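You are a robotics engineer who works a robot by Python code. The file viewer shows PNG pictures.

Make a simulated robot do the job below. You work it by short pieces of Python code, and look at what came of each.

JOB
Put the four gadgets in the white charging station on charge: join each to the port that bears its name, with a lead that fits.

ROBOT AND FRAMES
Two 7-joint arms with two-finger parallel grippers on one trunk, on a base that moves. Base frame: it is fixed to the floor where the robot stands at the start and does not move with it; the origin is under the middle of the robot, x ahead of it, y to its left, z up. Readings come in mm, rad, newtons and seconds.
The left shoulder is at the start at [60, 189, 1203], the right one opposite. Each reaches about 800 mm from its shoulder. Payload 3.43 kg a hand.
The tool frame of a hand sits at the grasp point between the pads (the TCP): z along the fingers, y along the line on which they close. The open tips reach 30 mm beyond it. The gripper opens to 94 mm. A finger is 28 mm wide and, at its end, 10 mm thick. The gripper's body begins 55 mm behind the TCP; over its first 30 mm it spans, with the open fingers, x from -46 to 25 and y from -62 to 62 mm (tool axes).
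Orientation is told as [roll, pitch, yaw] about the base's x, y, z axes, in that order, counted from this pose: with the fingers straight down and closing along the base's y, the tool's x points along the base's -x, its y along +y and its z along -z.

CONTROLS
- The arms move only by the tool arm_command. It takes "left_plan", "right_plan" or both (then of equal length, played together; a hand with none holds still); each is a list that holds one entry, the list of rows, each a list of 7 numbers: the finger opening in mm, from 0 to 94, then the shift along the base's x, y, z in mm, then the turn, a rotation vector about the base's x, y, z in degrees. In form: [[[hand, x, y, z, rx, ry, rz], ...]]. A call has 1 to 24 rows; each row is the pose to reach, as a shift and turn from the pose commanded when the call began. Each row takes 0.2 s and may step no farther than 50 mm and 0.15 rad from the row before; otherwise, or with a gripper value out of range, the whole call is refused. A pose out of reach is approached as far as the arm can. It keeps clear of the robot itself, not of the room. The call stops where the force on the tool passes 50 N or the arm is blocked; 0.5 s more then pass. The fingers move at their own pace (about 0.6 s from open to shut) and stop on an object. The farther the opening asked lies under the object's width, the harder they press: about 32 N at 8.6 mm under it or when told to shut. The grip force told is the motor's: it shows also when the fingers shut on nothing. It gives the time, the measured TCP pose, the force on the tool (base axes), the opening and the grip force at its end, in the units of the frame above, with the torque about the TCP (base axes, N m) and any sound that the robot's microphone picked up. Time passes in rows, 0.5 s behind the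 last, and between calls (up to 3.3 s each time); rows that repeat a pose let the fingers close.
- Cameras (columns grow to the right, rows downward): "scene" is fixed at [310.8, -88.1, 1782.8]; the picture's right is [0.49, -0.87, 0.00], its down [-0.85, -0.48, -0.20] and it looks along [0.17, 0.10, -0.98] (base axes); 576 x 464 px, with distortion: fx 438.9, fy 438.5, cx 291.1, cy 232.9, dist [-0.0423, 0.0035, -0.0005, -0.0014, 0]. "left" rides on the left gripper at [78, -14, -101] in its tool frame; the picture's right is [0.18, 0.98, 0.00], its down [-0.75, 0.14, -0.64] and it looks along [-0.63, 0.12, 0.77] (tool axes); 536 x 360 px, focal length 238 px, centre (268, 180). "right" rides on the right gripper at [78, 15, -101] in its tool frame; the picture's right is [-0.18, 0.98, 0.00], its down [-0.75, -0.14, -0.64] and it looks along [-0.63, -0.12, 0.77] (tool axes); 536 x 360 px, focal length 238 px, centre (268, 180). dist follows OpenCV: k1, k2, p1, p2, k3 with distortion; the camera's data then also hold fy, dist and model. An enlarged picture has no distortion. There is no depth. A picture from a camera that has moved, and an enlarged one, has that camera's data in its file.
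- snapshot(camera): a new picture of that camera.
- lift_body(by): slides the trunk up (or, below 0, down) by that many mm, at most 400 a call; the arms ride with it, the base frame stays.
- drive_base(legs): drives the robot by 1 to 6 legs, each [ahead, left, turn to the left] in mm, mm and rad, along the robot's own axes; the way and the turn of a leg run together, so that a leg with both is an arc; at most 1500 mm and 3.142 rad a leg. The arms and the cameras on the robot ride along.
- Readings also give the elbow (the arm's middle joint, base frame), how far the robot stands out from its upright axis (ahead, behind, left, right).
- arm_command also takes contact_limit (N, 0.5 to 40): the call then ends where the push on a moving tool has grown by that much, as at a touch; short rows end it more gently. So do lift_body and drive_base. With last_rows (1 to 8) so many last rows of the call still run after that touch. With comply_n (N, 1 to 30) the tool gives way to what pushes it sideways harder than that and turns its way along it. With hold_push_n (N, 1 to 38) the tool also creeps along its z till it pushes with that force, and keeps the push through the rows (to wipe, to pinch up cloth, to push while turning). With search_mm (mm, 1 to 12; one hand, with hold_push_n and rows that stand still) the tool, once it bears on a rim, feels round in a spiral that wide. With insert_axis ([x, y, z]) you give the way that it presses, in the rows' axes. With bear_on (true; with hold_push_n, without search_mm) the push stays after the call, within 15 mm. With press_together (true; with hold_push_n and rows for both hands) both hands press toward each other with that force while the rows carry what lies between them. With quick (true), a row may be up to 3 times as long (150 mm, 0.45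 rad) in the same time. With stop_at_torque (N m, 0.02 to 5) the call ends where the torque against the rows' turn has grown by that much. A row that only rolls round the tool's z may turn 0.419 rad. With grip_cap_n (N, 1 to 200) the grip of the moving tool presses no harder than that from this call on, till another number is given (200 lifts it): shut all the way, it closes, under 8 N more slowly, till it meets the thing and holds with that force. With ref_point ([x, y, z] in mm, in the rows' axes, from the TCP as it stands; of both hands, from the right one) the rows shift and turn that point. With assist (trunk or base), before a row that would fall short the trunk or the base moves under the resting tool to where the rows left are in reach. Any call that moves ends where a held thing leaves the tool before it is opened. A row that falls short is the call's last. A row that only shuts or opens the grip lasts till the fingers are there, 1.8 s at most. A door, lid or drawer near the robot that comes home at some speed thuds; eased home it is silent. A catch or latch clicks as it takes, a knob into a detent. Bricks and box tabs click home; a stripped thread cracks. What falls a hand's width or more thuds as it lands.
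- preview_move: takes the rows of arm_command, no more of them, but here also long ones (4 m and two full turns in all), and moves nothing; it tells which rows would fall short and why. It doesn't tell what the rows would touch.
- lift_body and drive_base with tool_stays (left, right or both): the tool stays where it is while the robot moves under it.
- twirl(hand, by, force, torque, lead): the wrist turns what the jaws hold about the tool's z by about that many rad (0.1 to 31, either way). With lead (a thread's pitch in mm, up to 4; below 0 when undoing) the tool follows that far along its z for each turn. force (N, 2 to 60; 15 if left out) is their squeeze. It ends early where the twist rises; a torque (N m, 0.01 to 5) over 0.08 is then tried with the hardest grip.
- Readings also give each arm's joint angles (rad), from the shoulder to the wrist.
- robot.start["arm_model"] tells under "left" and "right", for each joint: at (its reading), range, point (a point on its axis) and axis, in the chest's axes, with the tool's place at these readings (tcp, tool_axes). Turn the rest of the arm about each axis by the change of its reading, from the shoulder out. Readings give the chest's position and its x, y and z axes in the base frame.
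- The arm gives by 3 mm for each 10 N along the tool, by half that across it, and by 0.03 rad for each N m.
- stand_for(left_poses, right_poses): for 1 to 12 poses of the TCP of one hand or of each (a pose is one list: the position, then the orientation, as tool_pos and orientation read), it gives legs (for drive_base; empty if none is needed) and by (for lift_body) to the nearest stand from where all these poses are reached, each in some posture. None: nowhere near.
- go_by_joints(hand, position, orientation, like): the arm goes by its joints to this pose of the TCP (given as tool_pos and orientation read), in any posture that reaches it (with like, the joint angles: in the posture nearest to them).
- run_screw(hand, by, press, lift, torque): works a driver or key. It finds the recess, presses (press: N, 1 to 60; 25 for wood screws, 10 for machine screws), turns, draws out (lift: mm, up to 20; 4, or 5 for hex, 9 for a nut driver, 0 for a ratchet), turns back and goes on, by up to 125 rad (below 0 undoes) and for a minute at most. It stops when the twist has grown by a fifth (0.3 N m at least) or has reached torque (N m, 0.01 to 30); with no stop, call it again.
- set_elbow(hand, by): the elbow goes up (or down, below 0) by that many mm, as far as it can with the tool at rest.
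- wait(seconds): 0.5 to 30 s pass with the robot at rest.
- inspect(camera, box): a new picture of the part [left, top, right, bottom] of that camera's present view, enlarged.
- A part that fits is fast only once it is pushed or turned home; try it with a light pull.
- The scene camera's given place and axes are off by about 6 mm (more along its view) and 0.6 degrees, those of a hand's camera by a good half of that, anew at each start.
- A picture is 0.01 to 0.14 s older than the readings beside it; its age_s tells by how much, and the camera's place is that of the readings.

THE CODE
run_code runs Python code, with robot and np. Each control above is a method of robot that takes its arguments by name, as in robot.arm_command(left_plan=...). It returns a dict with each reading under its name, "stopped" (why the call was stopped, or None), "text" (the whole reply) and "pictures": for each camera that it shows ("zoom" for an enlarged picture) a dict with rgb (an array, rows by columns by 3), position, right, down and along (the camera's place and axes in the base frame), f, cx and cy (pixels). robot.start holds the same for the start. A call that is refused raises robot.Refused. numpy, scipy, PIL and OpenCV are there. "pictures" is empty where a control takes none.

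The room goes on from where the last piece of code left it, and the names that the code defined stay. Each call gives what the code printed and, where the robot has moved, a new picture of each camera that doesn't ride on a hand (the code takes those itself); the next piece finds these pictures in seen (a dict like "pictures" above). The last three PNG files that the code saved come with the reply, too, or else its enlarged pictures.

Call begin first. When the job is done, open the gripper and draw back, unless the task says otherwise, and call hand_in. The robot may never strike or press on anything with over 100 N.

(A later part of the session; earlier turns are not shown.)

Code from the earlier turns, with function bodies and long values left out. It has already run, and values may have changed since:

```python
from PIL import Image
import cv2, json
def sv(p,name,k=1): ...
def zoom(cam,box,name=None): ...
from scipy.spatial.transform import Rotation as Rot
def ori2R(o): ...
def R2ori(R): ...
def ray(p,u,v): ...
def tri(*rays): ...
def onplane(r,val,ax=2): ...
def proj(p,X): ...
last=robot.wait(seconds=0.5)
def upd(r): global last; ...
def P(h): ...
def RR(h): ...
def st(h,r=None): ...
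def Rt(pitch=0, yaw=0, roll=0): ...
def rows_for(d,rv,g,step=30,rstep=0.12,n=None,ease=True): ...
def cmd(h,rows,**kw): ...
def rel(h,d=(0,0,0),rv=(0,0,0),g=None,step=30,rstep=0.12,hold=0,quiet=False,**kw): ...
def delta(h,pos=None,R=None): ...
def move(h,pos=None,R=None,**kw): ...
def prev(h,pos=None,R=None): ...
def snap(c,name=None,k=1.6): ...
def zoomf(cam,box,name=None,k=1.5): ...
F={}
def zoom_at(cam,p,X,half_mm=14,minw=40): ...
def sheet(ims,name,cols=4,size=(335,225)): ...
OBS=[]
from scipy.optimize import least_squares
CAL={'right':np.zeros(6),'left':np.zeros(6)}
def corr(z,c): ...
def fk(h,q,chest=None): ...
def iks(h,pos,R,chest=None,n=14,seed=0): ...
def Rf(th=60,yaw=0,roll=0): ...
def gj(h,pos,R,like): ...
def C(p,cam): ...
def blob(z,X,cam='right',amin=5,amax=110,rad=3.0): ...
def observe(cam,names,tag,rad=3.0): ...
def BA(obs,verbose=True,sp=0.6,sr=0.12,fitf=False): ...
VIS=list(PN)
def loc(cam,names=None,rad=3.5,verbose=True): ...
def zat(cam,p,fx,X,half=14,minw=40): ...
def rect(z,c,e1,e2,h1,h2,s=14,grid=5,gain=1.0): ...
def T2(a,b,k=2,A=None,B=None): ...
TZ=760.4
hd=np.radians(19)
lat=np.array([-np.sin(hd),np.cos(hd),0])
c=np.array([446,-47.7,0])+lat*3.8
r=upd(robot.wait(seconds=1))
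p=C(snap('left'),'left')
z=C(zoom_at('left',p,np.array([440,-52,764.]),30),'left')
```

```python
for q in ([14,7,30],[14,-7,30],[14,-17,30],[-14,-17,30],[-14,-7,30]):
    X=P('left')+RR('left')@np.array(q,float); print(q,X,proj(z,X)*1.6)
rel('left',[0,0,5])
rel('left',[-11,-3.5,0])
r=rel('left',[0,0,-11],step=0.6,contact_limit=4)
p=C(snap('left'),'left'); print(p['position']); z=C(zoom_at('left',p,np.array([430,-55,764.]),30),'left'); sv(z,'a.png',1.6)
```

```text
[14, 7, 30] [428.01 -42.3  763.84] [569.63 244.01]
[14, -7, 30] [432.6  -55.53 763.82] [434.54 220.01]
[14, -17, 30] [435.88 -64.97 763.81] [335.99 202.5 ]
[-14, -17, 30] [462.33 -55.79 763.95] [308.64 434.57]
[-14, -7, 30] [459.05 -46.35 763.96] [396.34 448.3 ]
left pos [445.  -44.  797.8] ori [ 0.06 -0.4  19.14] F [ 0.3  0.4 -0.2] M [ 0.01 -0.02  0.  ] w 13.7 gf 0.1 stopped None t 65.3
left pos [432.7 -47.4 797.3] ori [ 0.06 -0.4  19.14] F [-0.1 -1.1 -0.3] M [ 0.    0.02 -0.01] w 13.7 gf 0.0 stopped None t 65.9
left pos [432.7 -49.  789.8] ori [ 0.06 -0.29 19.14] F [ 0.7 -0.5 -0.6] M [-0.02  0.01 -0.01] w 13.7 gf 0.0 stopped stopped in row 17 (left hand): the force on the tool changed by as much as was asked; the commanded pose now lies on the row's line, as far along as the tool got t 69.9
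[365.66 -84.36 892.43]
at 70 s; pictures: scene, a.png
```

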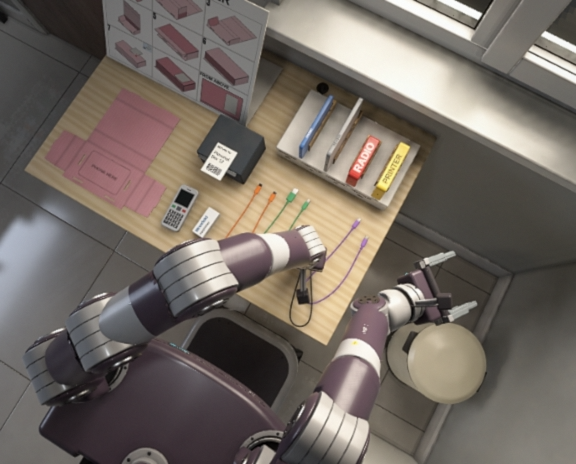

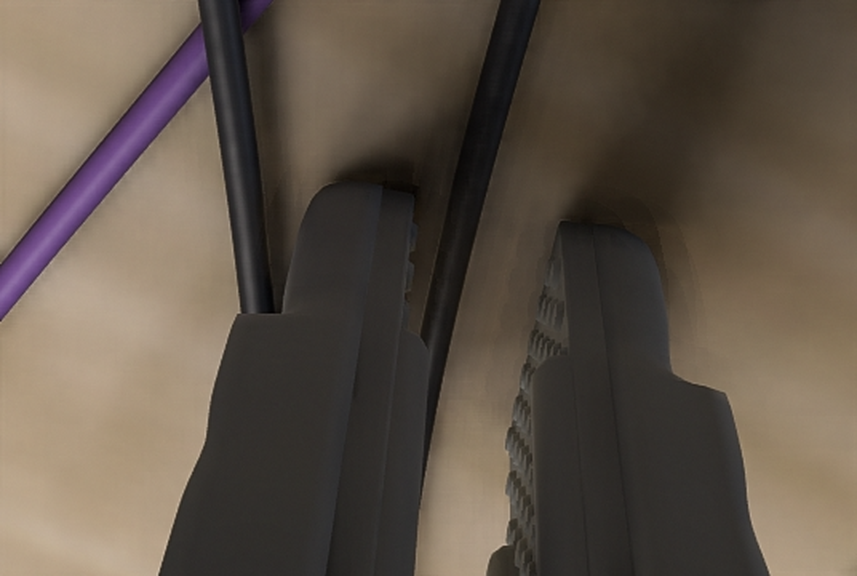

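```python
rel('left',[0,0,0.4],g=0,hold=5,grip_cap_n=12)
rel('left',[-3,8,8],step=3)
rel('left',[10,6,25],step=6)
zoomf('scene',[270,200,350,290],'a.png',1.5); snap('left','b.png');
```

```text
left pos [432.9 -49.  790.2] ori [ 0.4  -0.11 19.02] F [ 0.01 -0.09  0.2 ] M [-0.02 -0.01  0.02] w 3.0 gf 14.1 stopped None t 71.6
left pos [430.5 -39.4 797.9] ori [ 0.29  0.06 19.25] F [-0.8  0.2 -0.8] M [0.05 0.01 0.  ] w 3.0 gf 14.2 stopped None t 72.7
left pos [440.8 -33.7 823.3] ori [ 0.34 -0.06 19.08] F [-0.1 -0.6  0.1] M [0.   0.   0.02] w 3.0 gf 14.2 stopped None t 74.3
at 74 s; pictures: scene, a.png, b.png
```

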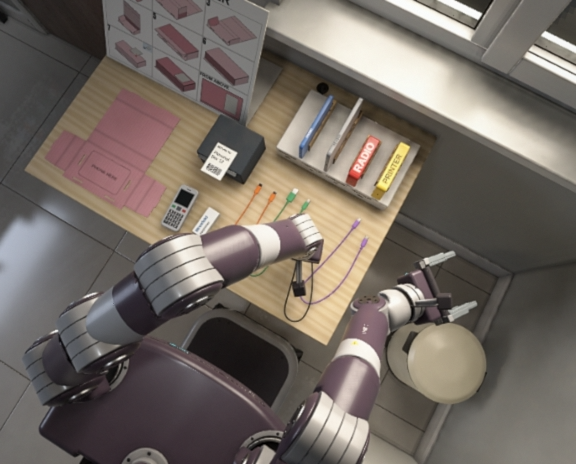

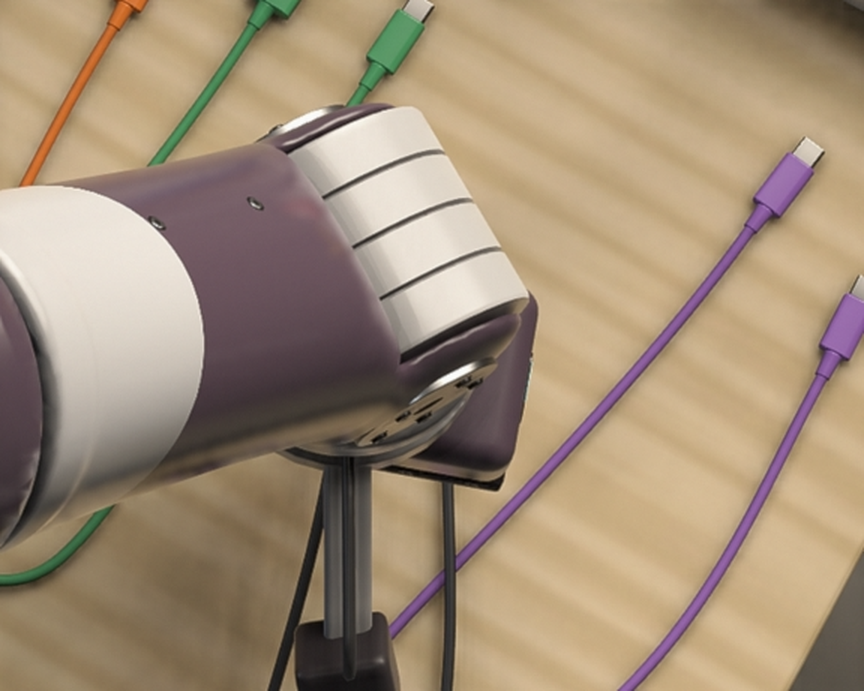

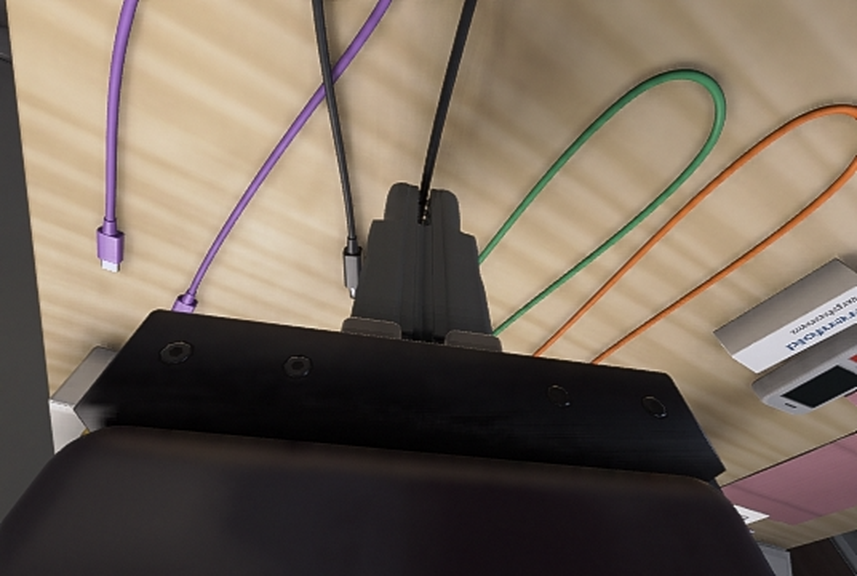

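```python
move('left',[505,-19,823],Rt(0,-11),step=12,rstep=0.08)
r=rel('left',[0,0,-22],step=3,contact_limit=4)
rel('left',g=16,hold=3)
rel('left',[0,0,50],step=12)
move('left',[500,150,910],Rt(30,-35),g=94)
zoomf('scene',[260,170,380,290],'a.png',1.5);
```

```text
left pos [504.2 -18.5 823.1] ori [ -0.06   0.   -10.54] F [-0.8  0.1 -0.4] M [ 0.   -0.01 -0.01] w 3.0 gf 14.1 stopped None t 76.3
left pos [505.2 -19.4 801. ] ori [ -0.06   0.   -10.43] F [-0.2  0.3 -0.6] M [-0.04  0.01  0.02] w 3.0 gf 14.4 stopped None t 78.3
left pos [504.9 -19.4 800.8] ori [  0.17   0.06 -11.06] F [-0.31  0.06  0.13] M [-0.01 -0.02  0.  ] w 16.1 gf 0.1 stopped None t 79.3
left pos [503.4 -19.5 850.6] ori [  0.06   0.06 -11.06] F [ 0.9  0.2 -1.1] M [ 0.01 -0.01  0.02] w 16.1 gf 0.1 stopped None t 80.8
left pos [499.4 150.4 909. ] ori [  0.   -30.19 -34.66] F [ 0.   1.4 -0.8] M [ 0.01 -0.02  0.  ] w 93.7 gf 0.1 stopped None t 83.1
at 83 s; pictures: scene, a.png
```

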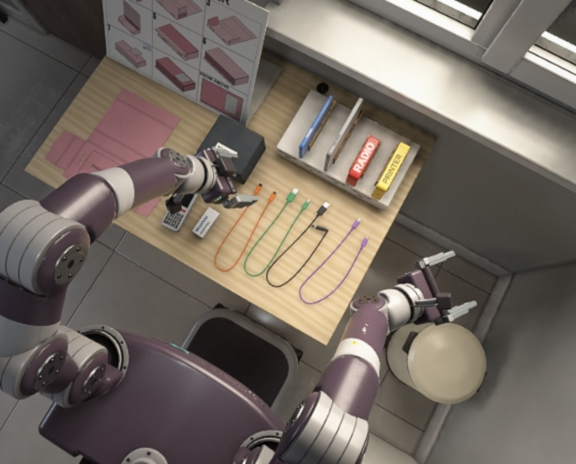

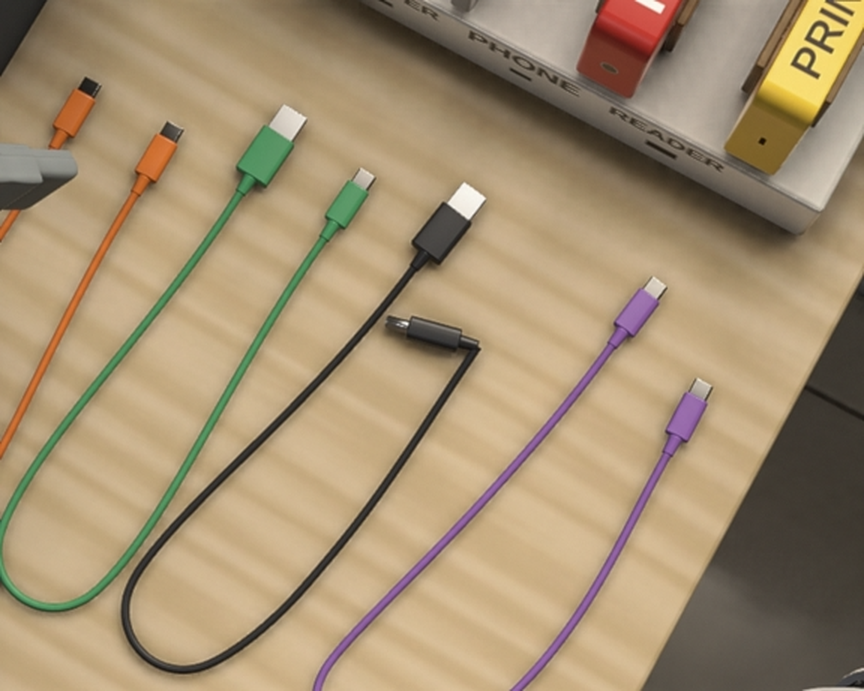

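```python
DIM={'A':dict(L=21.3,W=15.5,T=8,l=12,w=12,t=4.5),'C':dict(L=18.2,W=10.4,T=5.8,l=7.0,w=8.25,t=2.4),'B':dict(L=22,W=9,T=9,l=9.3,w=5.5,t=5.5)}
TH=65
def fdir(psi): return np.array([np.cos(np.radians(psi)),np.sin(np.radians(psi)),0])
def grasp_tcp(H,psi,back=0.8,up=0.3,th=None):
    t=np.radians(th or TH); f=fdir(psi)
    q=np.array([H[0],H[1],0.])-f*(30*np.sin(t)+14*np.cos(t)+back); q[2]=TZ+30*np.cos(t)+14*np.sin(t)+up
    return q
def wire(z,H,Rp,kind,k=2,col=(0,255,255),im=None):
    D=DIM[kind]
    if im is None: im=cv2.resize(np.ascontiguousarray(z['rgb']).astype(np.uint8),None,fx=k,fy=k,interpolation=cv2.INTER_CUBIC)
    for x0,x1,w,t in ((-D['L'],0,D['W'],D['T']),(0,D['l'],D['w'],D['t'])):
        c={(i,j,m):proj(z,H+Rp@np.array([(x0,x1)[i],(j-.5)*w,(m-.5)*t]))*k for i in(0,1) for j in(0,1) for m in(0,1)}
        for a in c:
            for b in c:
                if a<b and sum(abs(np.array(a)-b))==1: cv2.line(im,tuple((c[a]*8).astype(int)),tuple((c[b]*8).astype(int)),col,1,cv2.LINE_AA,3)
    return im
def Rz(psi): return Rot.from_euler('z',psi,degrees=True).as_matrix()
def campose_tool(p,cam):
    # true TCP estimate from a located camera picture
    t=np.array([77.6,14.9 if cam=='right' else -14.2,-101.2]); 
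    Rc=np.column_stack([p['right'],p['down'],p['along']])
    Rn=Rc@Rot.from_rotvec(np.radians(CAL[cam][3:])).as_matrix().T
    pn=p['position']-Rn@CAL[cam][:3]
    Rtool=Rn@RCT[cam].T
    return pn-Rtool@TCT[cam],Rtool
RCT={};TCT={}
for cam in('left','right'):
    oo={o['tag']:o for o in OBS if o['cam']==cam}.values()
    RCT[cam]=Rot.from_matrix([o['tR'].T@np.column_stack([o['z']['right'],o['z']['down'],o['z']['along']]) for o in oo]).mean().as_matrix()
    TCT[cam]=np.mean([o['tR'].T@(o['z']['position']-o['tp']) for o in oo],0); print(cam,TCT[cam],RCT[cam].T)
move('left',[510,225,905],Rt(42,-55)); print(last['left_joint angles'])
move('right',[540,-60,880],Rf(TH,0),g=26)
H=np.array([568.8,49.0,TZ+4]); psi=-3.3
q=grasp_tcp(H,psi); print(q)
move('right',q+[-6,0,22],Rf(TH,psi)); print(last['right_joint angles'])
p,fx=loc('right'); sv(p,'a.png',1.6); print(campose_tool(p,'right')[0])
z=zat('right',p,fx,H,22); Image.fromarray(wire(z,H,Rz(psi),'A')).save('b.png')
```

```text
left [  76.3   -13.78 -100.87] [[ 0.18  0.98  0.  ]
 [-0.75  0.14 -0.64]
 [-0.63  0.12  0.77]]
right [  77.39   14.88 -101.17] [[-0.18  0.98  0.  ]
 [-0.75 -0.14 -0.64]
 [-0.63 -0.12  0.77]]
left pos [511.6 224.8 907. ] ori [ -0.69 -42.17 -54.89] F [-0.8  0.8 -0.3] M [ 0.    0.   -0.03] w 93.7 gf 0.0 stopped None t 84.9
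[0.382, 0.382, 0.651, 1.478, 1.119, 0.819, -2.224]
right pos [538.8 -58.1 880.9] ori [   0.23   65.03 -179.74] F [-0.2  0.  -0.4] M [-0.02  0.03  0.02] w 26.3 gf 0.1 stopped None t 87.5
[534.95  50.95 786.07]
right pos [528.4  50.8 808. ] ori [  0.29  64.86 177.1 ] F [ 0.5 -0.9  0.3] M [ 0.02 -0.03  0.01] w 26.3 gf 0.0 stopped None t 88.9
[-0.719, 0.532, 1.276, 0.878, -2.128, 0.843, -0.428]
loc right ['sREADER', 'sPHONE', 'sPRINTER', 'sRADIO', 'gPHONE'] corr [ 1.42  0.37  0.08  0.04 -0.08 -0.  ] maxres 0.05
[531.79  49.47 808.91]
at 89 s; pictures: scene, a.png, b.png
```

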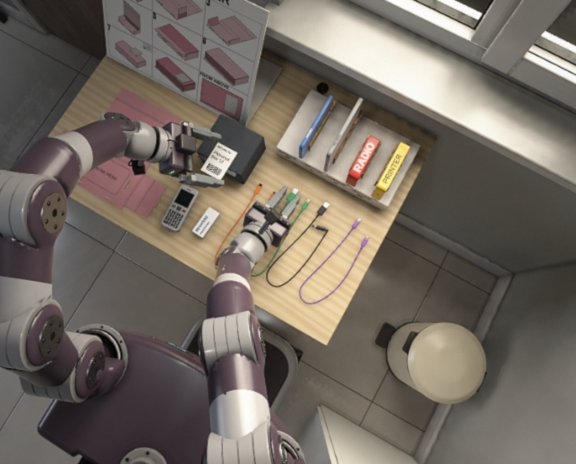

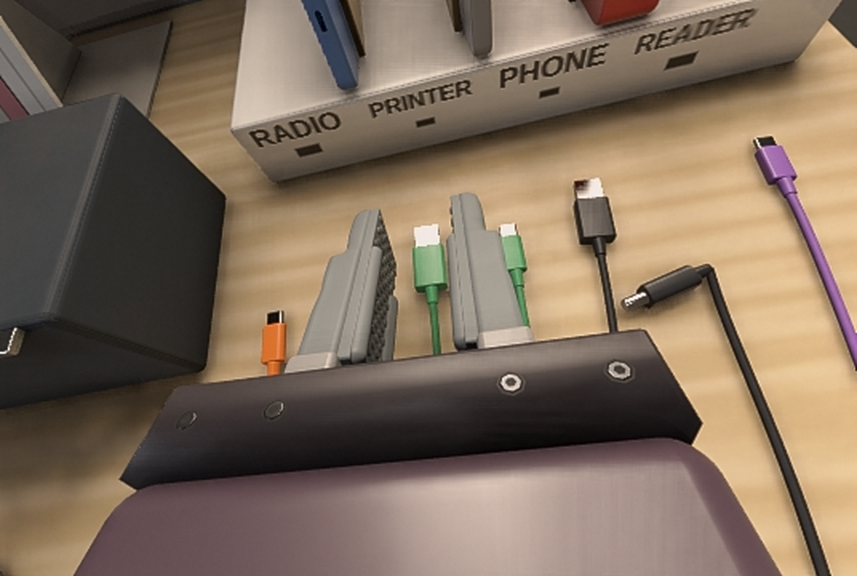

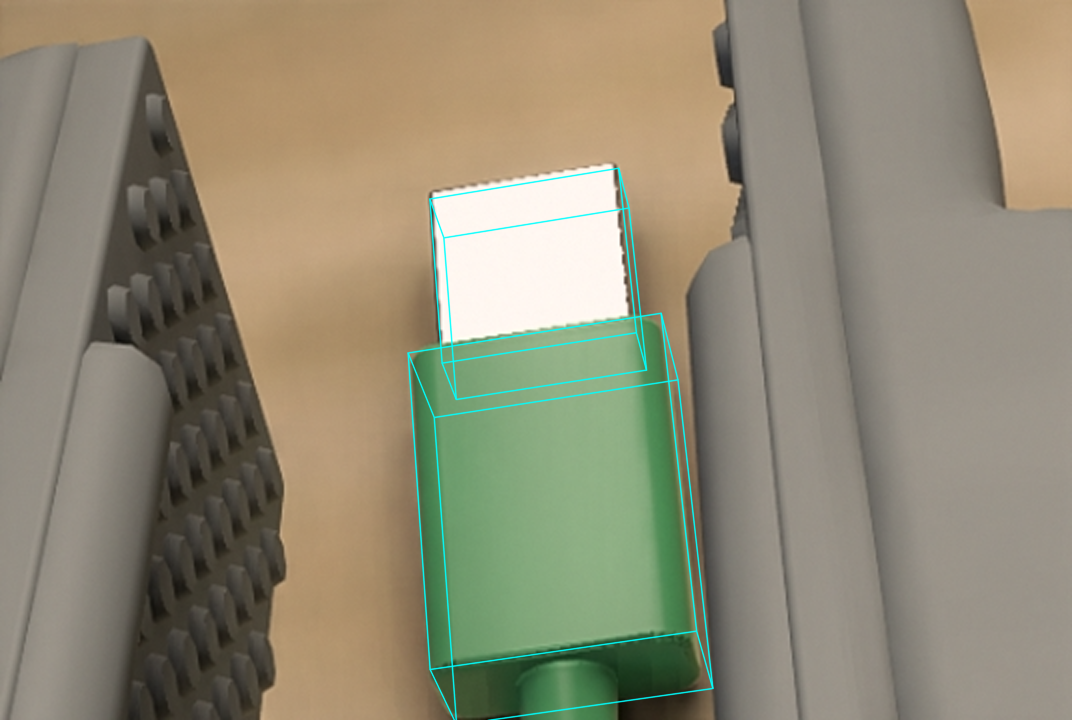

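```python
FC=[];ims=[]
for g in (26,90):
    rel('right',g=g,hold=4); w=last['right_gripper_width']
    p=C(snap('right'),'right'); T,Rr=campose_tool(p,'right')
    for sgn in(1,-1):
        X=T+Rr@np.array([14,sgn*w/2,30])
        z=C(zoom_at('right',p,X,8,minw=30),'right'); im=np.ascontiguousarray(z['rgb']).astype(np.uint8).copy()
        for dq in ([0,0,0],[-5,0,0],[0,0,-5],[0,sgn*5,0]):
            u=proj(z,X+Rr@np.array(dq,float)); cv2.drawMarker(im,(int(u[0]),int(u[1])),(255,0,0) if not any(dq) else (0,255,255),cv2.MARKER_CROSS,9,1)
        ims.append(im); FC.append((z,T,Rr,w,sgn)); print(proj(z,X),z['f']/((X-z['position'])@z['along']))
sheet(ims,'a.png',2,(536,360))
rel('right',g=26,hold=4)
```

```text
right pos [532.7  51.2 808.4] ori [  0.11  64.86 177.1 ] F [ 0.33  0.29 -0.09] M [-0.04  0.05  0.01] w 26.3 gf 0.1 stopped None t 89.9
[280.54 195.12] 22.497757251738392
[278.39 192.08] 22.607589317573133
right pos [532.5  50.7 808.1] ori [ -0.11  65.15 176.81] F [-0.01  0.02 -0.09] M [0.02 0.01 0.03] w 90.2 gf 0.2 stopped None t 91.5
[274.74 184.75] 22.406449389072645
[280.68 183.98] 22.509024504340186
right pos [532.5  51.4 808.1] ori [  0.23  64.97 177.22] F [-0.07  0.01  0.21] M [ 0.02  0.01 -0.02] w 25.7 gf 0.0 stopped None t 93.1
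at 93 s; pictures: scene, a.png
```

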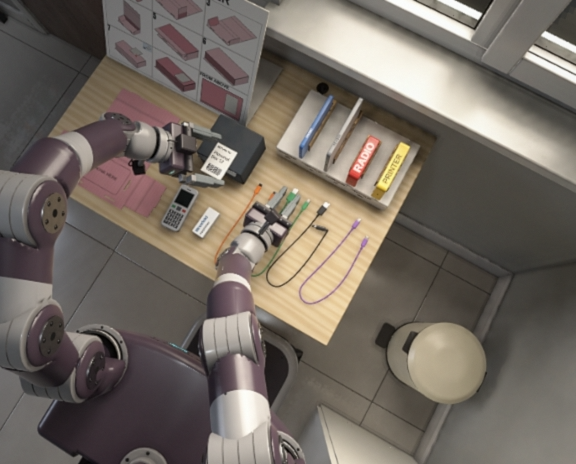

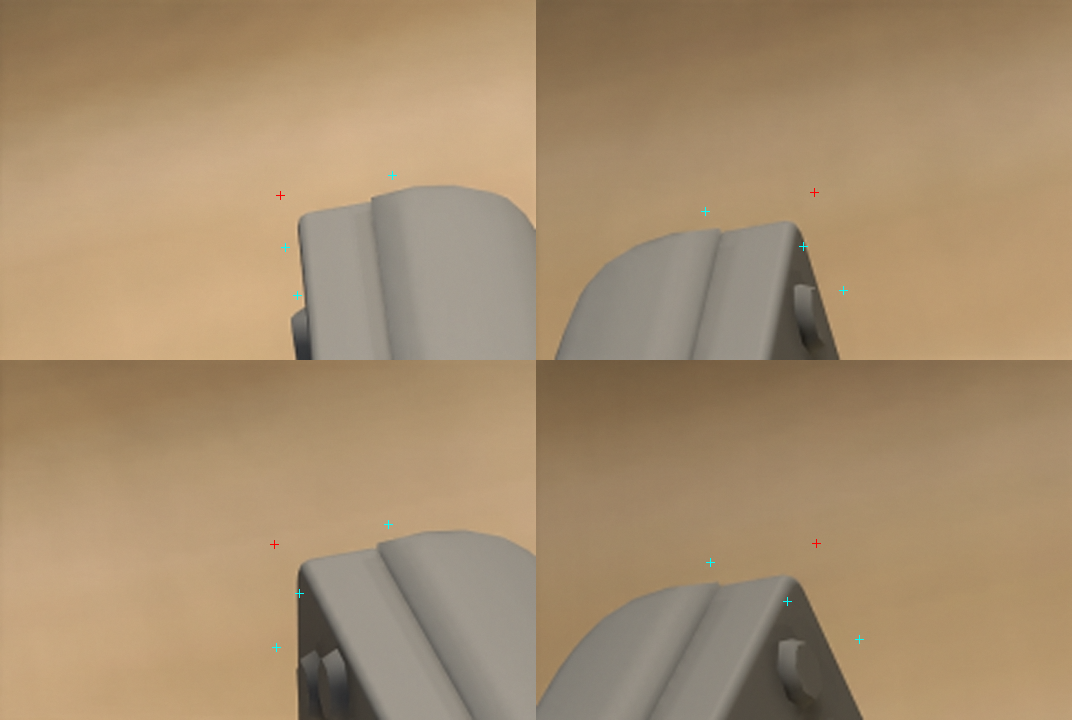

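```python
def here(cam='right',verbose=False,names=None):
    p,fx=loc(cam,names=names,verbose=verbose); T,Rr=campose_tool(p,cam); return p,fx,T,Rr
def goto(pos,R=None,cam='right',**kw):
    p,fx,T,Rr=here(cam)
    rv=np.zeros(3) if R is None else Rot.from_matrix(R@Rr.T).as_rotvec()
    return rel(cam,np.array(pos)-T,rv,**kw)
def angs(Rr,R): return np.degrees(Rot.from_matrix(Rr@R.T).as_rotvec())
H=np.array([569.0,49.05,TZ+4]); psi=-3.3
q=grasp_tcp(H,psi,back=0.6)
goto(q+[0,0,5],Rf(TH,psi),step=8)
p,fx,T,Rr=here(verbose=True); print(T-q,angs(Rr,Rf(TH,psi)))
d=q-T
rel('right',[d[0],d[1],0])
rel('right',[0,0,-9],step=0.5,contact_limit=3)
p,fx,T,Rr=here(verbose=True); print(T-q,angs(Rr,Rf(TH,psi)))
z=zat('right',p,fx,H,22); Image.fromarray(wire(z,H,Rz(psi),'A')).save('a.png')
pl,fl=loc('left'); zl=zat('left',pl,fl,H-[10,0,-8],28); Image.fromarray(wire(zl,H,Rz(psi),'A')[::-1,::-1]).save('b.png')
```

```text
right pos [535.4  51.8 791.5] ori [  0.4   65.03 176.76] F [-0.1  0.7  1.3] M [0.02 0.01 0.02] w 25.7 gf 0.1 stopped None t 94.0
loc right ['sREADER', 'sPHONE', 'sPRINTER', 'sRADIO'] corr [-0.92 -1.28  0.47  0.11 -0.02  0.  ] maxres 0.05
[-0.44 -0.2   5.76] [-0.15  0.07 -0.27]
right pos [535.1  51.7 791.8] ori [  0.34  64.86 176.81] F [ 0.2 -0.3  0.3] M [0.   0.   0.01] w 25.7 gf 0.1 stopped None t 94.3
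right pos [533.3  51.6 785.5] ori [  0.34  64.86 176.81] F [ 0.  -0.6  0.2] M [0.01 0.07 0.02] w 25.8 gf 0.1 stopped stopped in row 14 (right hand): the force on the tool changed by as much as was asked; the commanded pose now lies on the row's line, as far along as the tool got t 97.7
loc right ['sREADER', 'sPHONE', 'sPRINTER', 'sRADIO'] corr [-0.87 -1.58 -0.03  0.04  0.    0.04] maxres 0.04
[-0.66 -0.19 -0.29] [-0.12  0.07 -0.22]
loc left ['sREADER', 'sPHONE', 'sPRINTER', 'gPRINTER', 'gRADIO', 'gPHONE', 'gREADER'] corr [ 0.78 -0.01 -0.28 -0.02 -0.08 -0.09] maxres 0.12
at 98 s; pictures: scene, a.png, b.png
```

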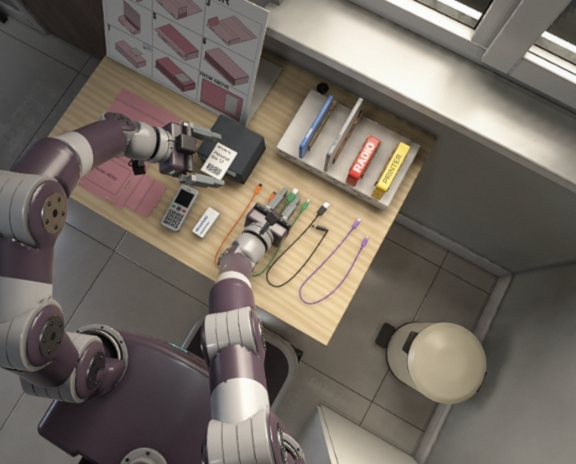

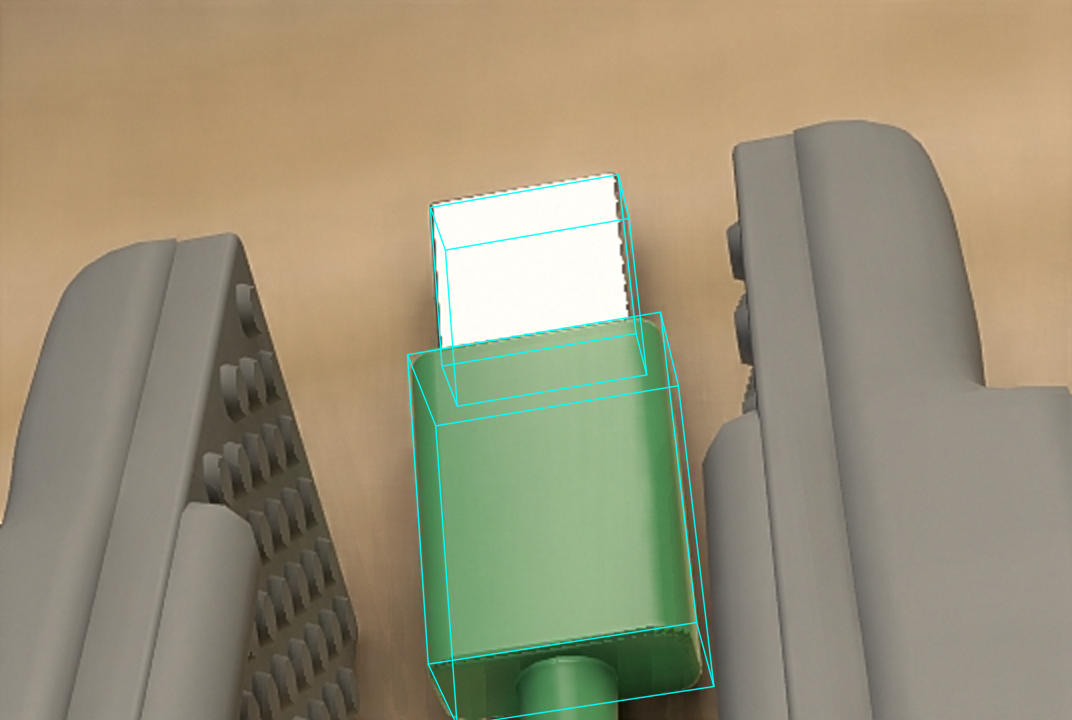

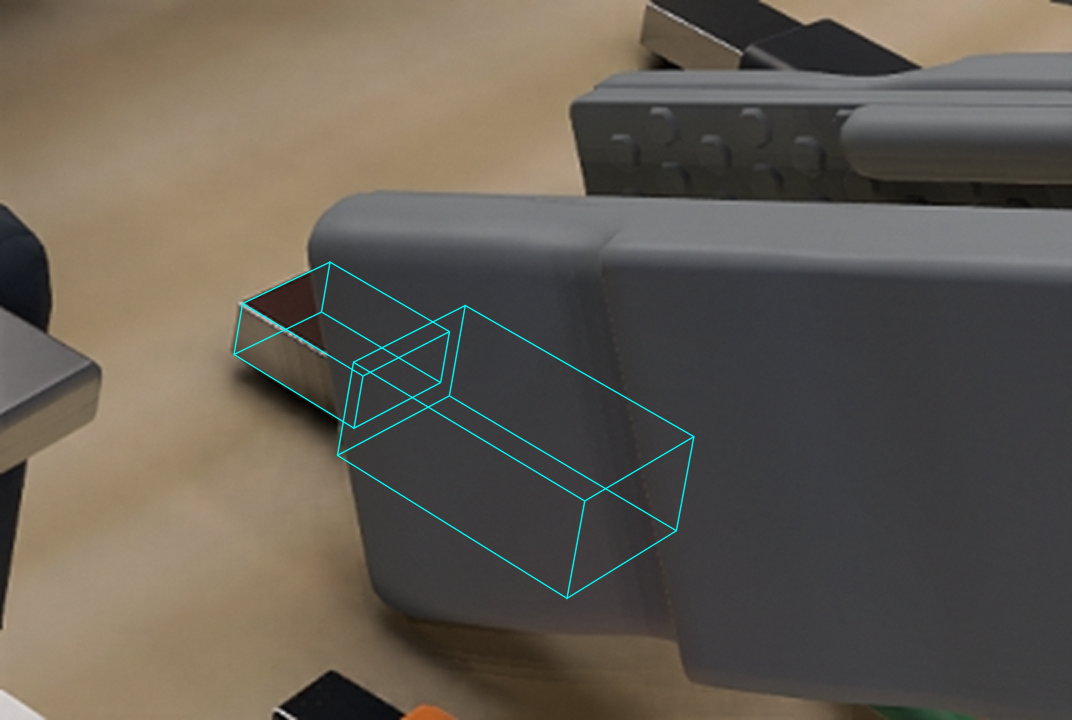

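```python
rel('right',[0.5,0.1,0.25])
rel('right',g=0,hold=4)
p,fx,T,Rr=here(verbose=True)
z=zat('right',p,fx,H,16); Image.fromarray(wire(z,H,Rz(psi),'A')).save('a.png')
HT=Rr.T@(H-T); RT_=Rr.T@Rz(psi); print(HT)
rel('right',[0,0,25],step=6)
p,fx,T,Rr=here(verbose=True); H2=T+Rr@HT
z=zat('right',p,fx,H2,16); Image.fromarray(wire(z,H2,Rr@RT_,'A')).save('b.png')
pl,fl=loc('left'); zl=zat('left',pl,fl,H2,20); Image.fromarray(wire(zl,H2,Rr@RT_,'A')[::-1,::-1]).save('c.png')
```

```text
right pos [533.5  51.1 785.5] ori [  0.4   64.86 176.81] F [-0.3  0.7  0.5] M [-0.02  0.02  0.  ] w 25.8 gf 0.4 stopped None t 98.0
right pos [533.4  51.4 785.4] ori [ -0.23  65.26 176.41] F [-0.05 -0.08  0.11] M [ 0.   -0.02  0.  ] w 14.6 gf 32.2 stopped None t 99.4
loc right ['sREADER', 'sPHONE', 'sPRINTER', 'sRADIO'] corr [-0.62  0.27 -0.28 -0.    0.02  0.12] maxres 0.02
[-4.95 -0.54 40.  ]
right pos [534.6  53.6 810.3] ori [ -0.23  65.15 176.41] F [-0.2 -0.3 -0.8] M [0.   0.03 0.01] w 14.6 gf 31.7 stopped None t 100.8
loc right ['sREADER', 'sPHONE', 'sPRINTER', 'sRADIO', 'gPHONE'] corr [ 0.03 -1.81 -0.42  0.02 -0.03 -0.  ] maxres 0.05
loc left ['sREADER', 'sPHONE', 'sPRINTER', 'gPRINTER', 'gRADIO', 'gPHONE', 'gREADER'] corr [ 0.75  0.03 -0.25 -0.03 -0.08 -0.1 ] maxres 0.1
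at 101 s; pictures: scene, a.png, b.png, c.png
```

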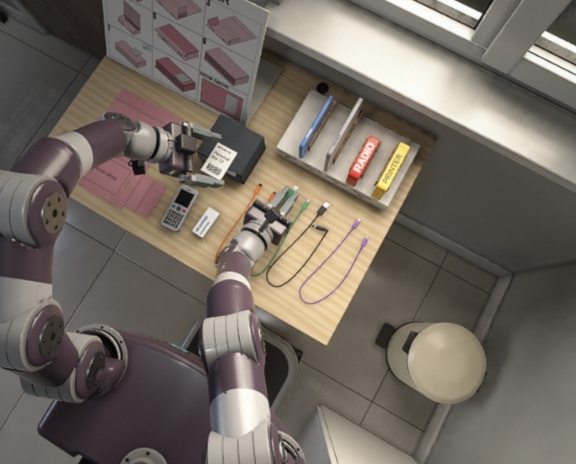

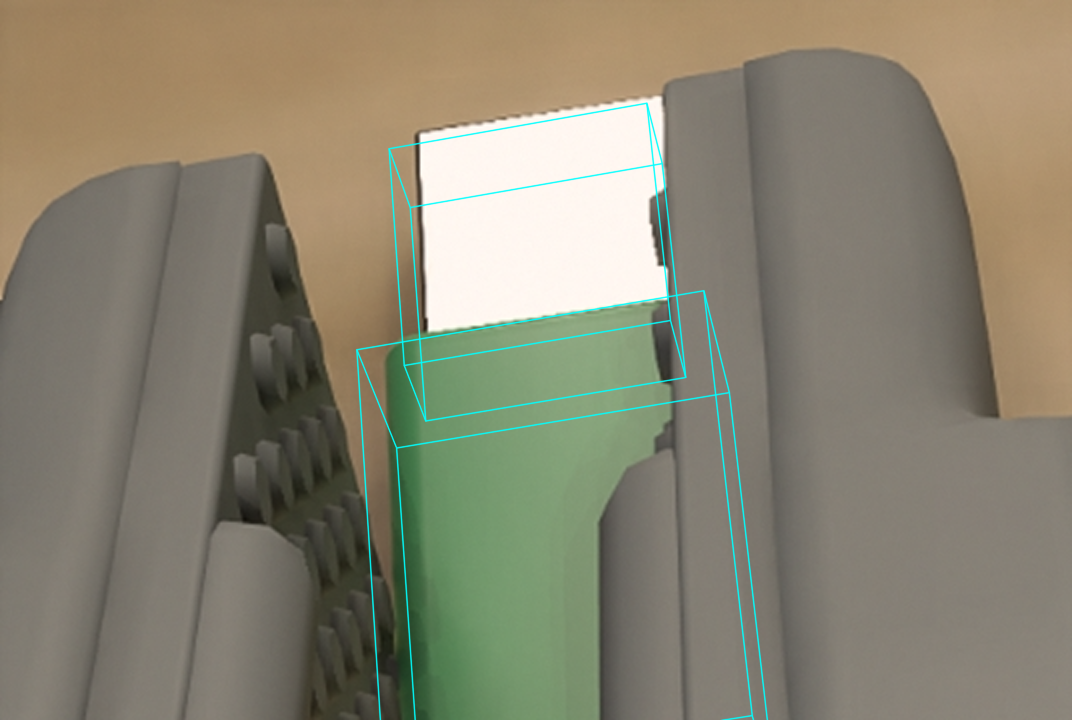

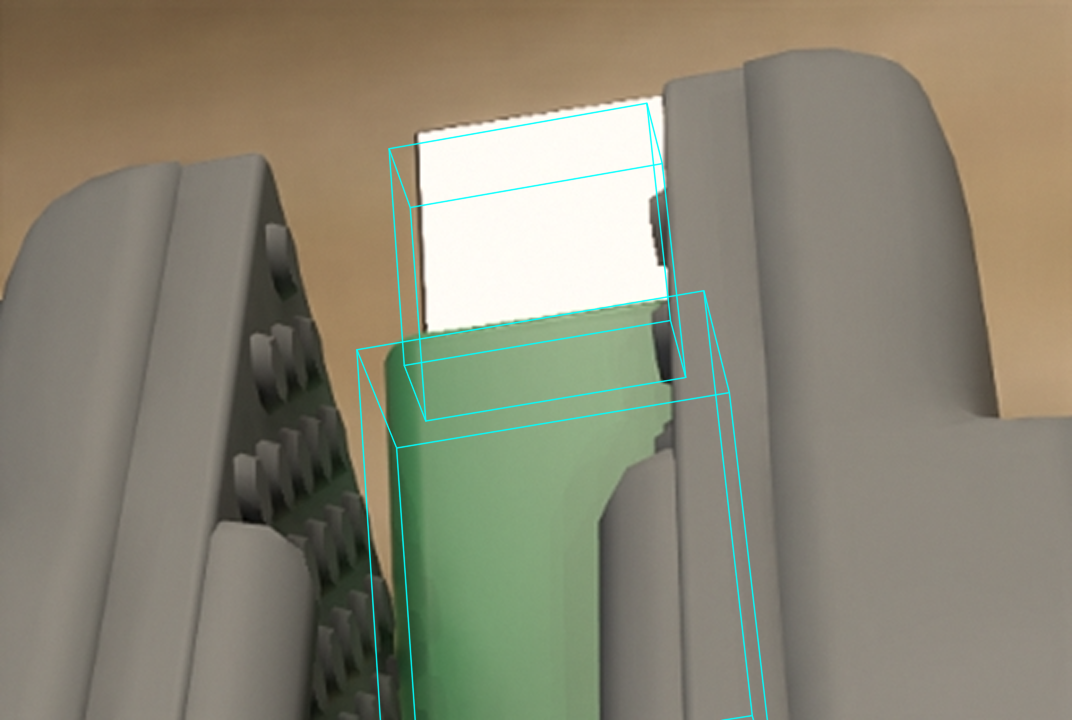

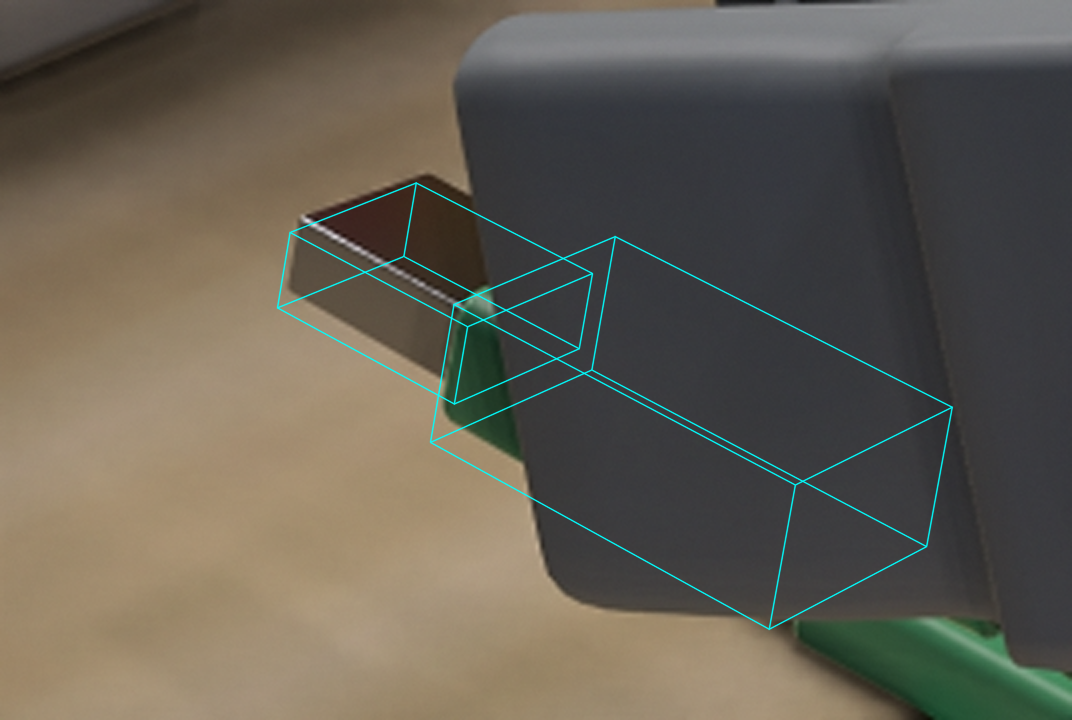

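```python
def fitplug(H0,R0_,pts,sp=1.5,sr=2.0):
    def res(v):
        Hh=H0+v[:3];Rh=Rot.from_rotvec(np.radians(v[3:])).as_matrix()@R0_;r=[]
        for zz,m,uv in pts:
            X=Hh+Rh@np.array(m,float); r+=list((proj(zz,X)-np.array(uv)/2)*((X-zz['position'])@zz['along'])/zz['f']/0.1)
        return np.r_[r,v[:3]/sp,v[3:]/sr]
    s=least_squares(res,np.zeros(6)); print('fit',s.x,'res',s.fun[:-6]*0.1)
    return H0+s.x[:3],Rot.from_rotvec(np.radians(s.x[3:])).as_matrix()@R0_
fl_=lambda u,v:(1072-u,720-v)
Hn,Rn=fitplug(H2,Rr@RT_,[(z,(12,6,2.25),(416,132)),(zl,(12,6,2.25),fl_(300,217)),(zl,(12,6,-2.25),fl_(287,289)),(zl,(12,-6,2.25),fl_(429,173))])
HT=Rr.T@(Hn-T); RT_=Rr.T@Rn; print(HT, angs(Rn,np.eye(3)))
def tipT(kind): return HT+RT_@np.array([DIM[kind]['l'],0,0])
def aim(port,gap,kind,Rp=np.eye(3),off=(0,0,0)):
    """tool pose that puts the plug's tip gap mm before the port"""
    Rw=Rp@RT_.T
    return F[port]+np.array([-gap,0,0])+np.array(off)-Rw@tipT(kind),Rw
q,Rw=aim('sREADER',25,'A'); print(q,angs(Rw,Rf(TH)))
rel('right',[10,0,12],step=10)
prev('right',q+[0,0,15],Rw)
move('right',q+[0,0,15],Rw,step=12); print(last['right_joint angles'])
snap('right','a.png');
```

```text
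fit [ 0.26 -1.13  0.12  0.89 -1.22 -1.05] res [-0.03 -0.08 -0.06  0.03  0.03 -0.12 -0.01  0.03]
[-4.7   0.58 40.25] [ 0.97 -1.14 -4.37]
[567.09 -93.14 801.36] [-0.85  0.85  0.89]
right pos [544.3  52.8 822.7] ori [ -0.23  65.15 176.41] F [-0.3 -0.5 -0.8] M [-0.04 -0.03 -0.02] w 14.6 gf 31.7 stopped None t 101.5
every row is in reach
right pos [568.7 -93.6 815.9] ori [   1.38   63.88 -178.19] F [-0.3  0.5  0.5] M [-0.04  0.    0.02] w 14.6 gf 32.1 stopped None t 104.6
[-0.283, 0.307, 1.477, 0.948, -2.759, 0.728, -0.178]
at 105 s; pictures: scene, a.png
```

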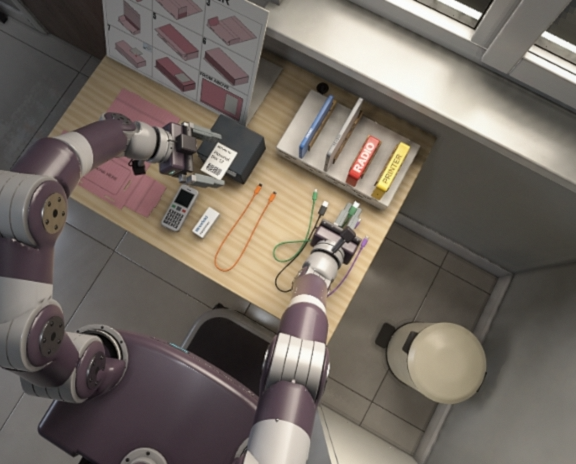

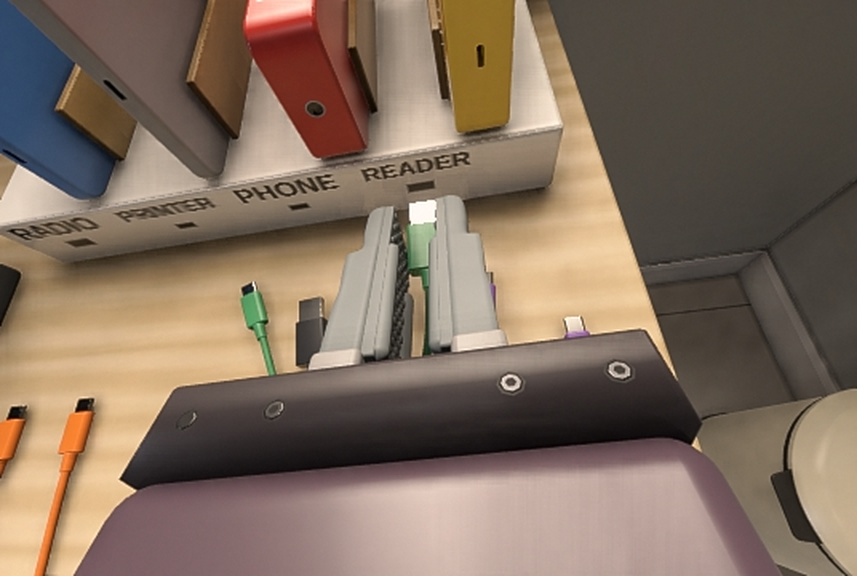

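```python
tt=tipT('A'); RT_=Rf(TH-0.6).T; HT=tt-RT_@np.array([12,0,0]); print(HT)
def state(kind,port,show=True,half=14,name='a.png',Rp=np.eye(3)):
    p,fx,T,Rr=here(verbose=show); tip=T+Rr@tipT(kind)
    print('tip-port',tip-F[port],'ang',angs(Rr@RT_,Rp))
    if show:
        z=zat('right',p,fx,tip,half); im=wire(z,T+Rr@HT,Rr@RT_,kind)
        u=proj(z,F[port])*2; cv2.drawMarker(im,(int(u[0]),int(u[1])),(255,0,0),cv2.MARKER_CROSS,14,1); Image.fromarray(im).save(name)
    return tip-F[port],Rr
def servo(kind,port,gap,Rp=np.eye(3),n=3,tol=0.25,step=4):
    for i in range(n):
        e,Rr=state(kind,port,show=False,Rp=Rp); d=np.array([-gap,0,0])-e
        rv=Rot.from_matrix(Rp@(Rr@RT_).T).as_rotvec()
        if np.linalg.norm(rv)<np.radians(0.5): rv=np.zeros(3)
        if np.abs(d[1:]).max()<tol and abs(d[0])<0.8 and not rv.any(): break
        lever=Rr@tipT(kind); d=d-(Rot.from_rotvec(rv).apply(lever)-lever)
        rel('right',d,rv,step=step,hold=1,quiet=True)
servo('A','sREADER',12,n=1)
servo('A','sREADER',3)
state('A','sREADER'); print(last['right_joint angles'])
pl,fl=loc('left'); p,fx,T,Rr=here(); zl=zat('left',pl,fl,F['sREADER']-[8,0,0],20); Image.fromarray(wire(zl,T+Rr@HT,Rr@RT_,'A')[::-1,::-1]).save('b.png')
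```

```text
[-4.65  0.76 40.22]
tip-port [-23.37  -2.29  15.52] ang [-0.63  0.52  0.49]
tip-port [-11.91   0.2   -0.56] ang [-0.24 -0.22  0.47]
tip-port [-2.93  0.4  -0.22] ang [ 0.16  0.15 -0.1 ]
tip-port [-2.68 -0.3  -0.21] ang [ 0.16  0.15 -0.05]
loc right ['sREADER', 'sPHONE', 'sPRINTER', 'sRADIO', 'gPRINTER', 'gRADIO', 'gREADER'] corr [ 0.3  -1.4   0.36  0.07  0.07 -0.04] maxres 0.43
tip-port [-2.71 -0.31 -0.18] ang [ 0.16  0.15 -0.06]
[-0.276, 0.45, 1.417, 0.843, -2.759, 0.716, -0.171]
drop sREADER 0.38
loc left ['sPHONE', 'sPRINTER', 'gPRINTER', 'gRADIO', 'gPHONE', 'gREADER'] corr [ 0.68  0.08 -0.18 -0.   -0.08 -0.08] maxres 0.07
at 109 s; pictures: scene, a.png, b.png
```

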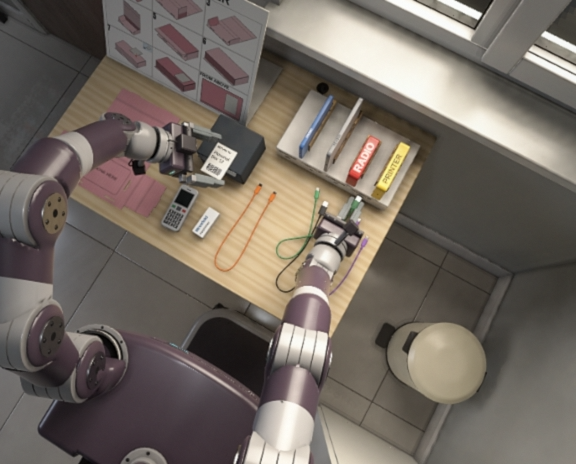

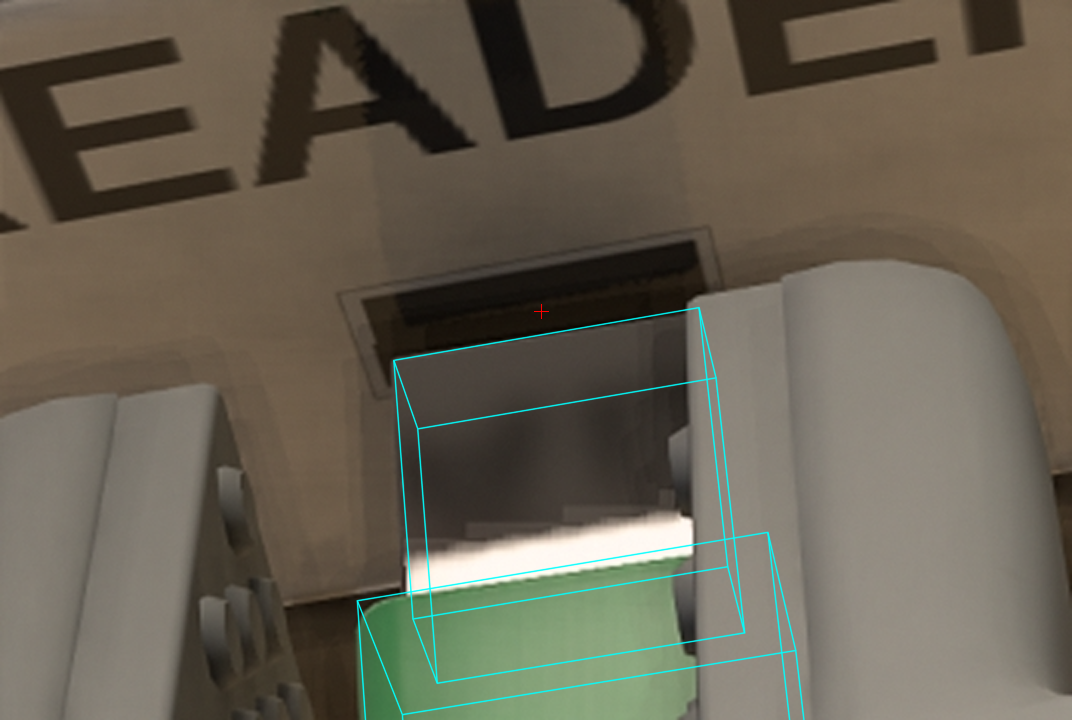

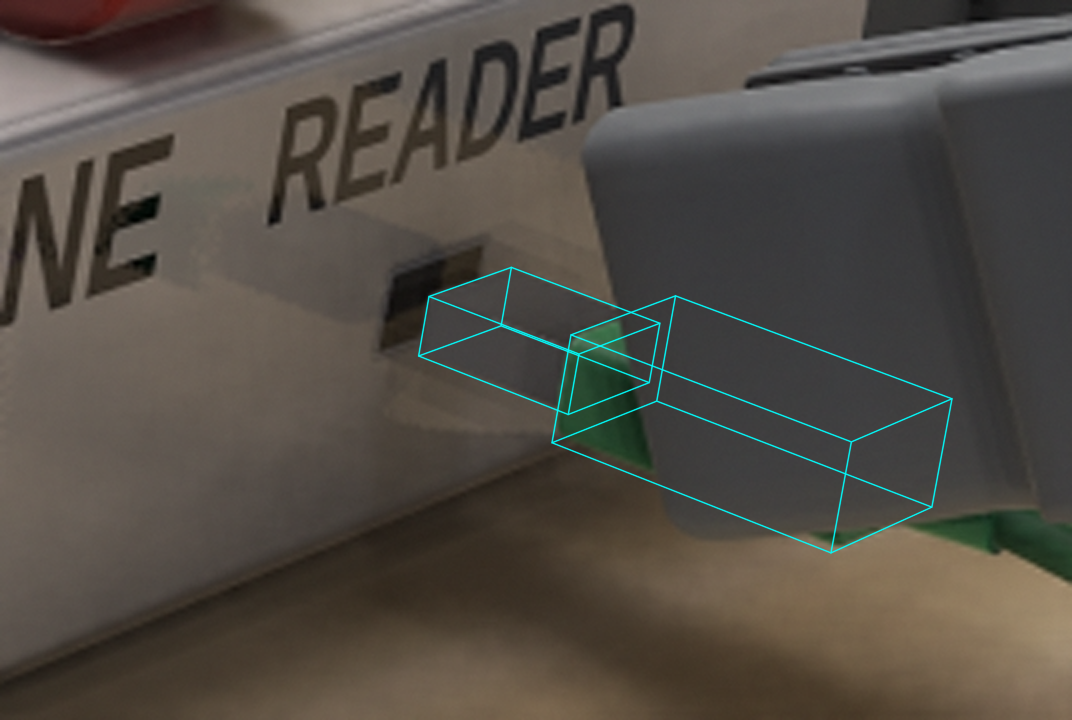

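```python
ref0=robot.inspect(camera='scene',box=[260,70,440,230])['pictures']['zoom']
VIS.remove('sREADER')
e,_=state('A','sREADER',show=False)
rel('right',[1,-e[1],-e[2]],hold=1)
e,_=state('A','sREADER',show=False)
r=rel('right',[9,0,0],step=0.6,contact_limit=5,hold=2)
print([l for l in r['text'].split('\n') if 'sound' in l or 'click' in l])
state('A','sREADER');
```

```text
tip-port [-2.62 -0.33 -0.18] ang [ 0.17  0.09 -0.03]
right pos [588.4 -92.5 800.6] ori [ -0.23  64.23 179.79] F [ 0.  -0.4  0.3] M [-0.01 -0.01  0.  ] w 14.6 gf 31.4 stopped None t 109.3
tip-port [-2.64 -0.28  0.79] ang [ 0.17  0.05 -0.03]
right pos [595.6 -91.2 802.3] ori [ -0.23  63.88 179.79] F [ 0.1 -0.4 -1.1] M [-0.05  0.05 -0.02] w 14.6 gf 32.3 stopped stopped in row 16 (right hand): the force on the tool changed by as much as was asked; the commanded pose now lies on the row's line, as far along as the tool got t 113.1
[]
loc right ['sPHONE', 'sPRINTER', 'sRADIO', 'gPRINTER', 'gRADIO', 'gREADER'] corr [ 1.43 -0.41  0.18  0.05  0.01  0.01] maxres 0.04
tip-port [ 3.97  0.08 -0.01] ang [ 0.11  0.64 -0.11]
at 113 s; pictures: scene, a.png
```

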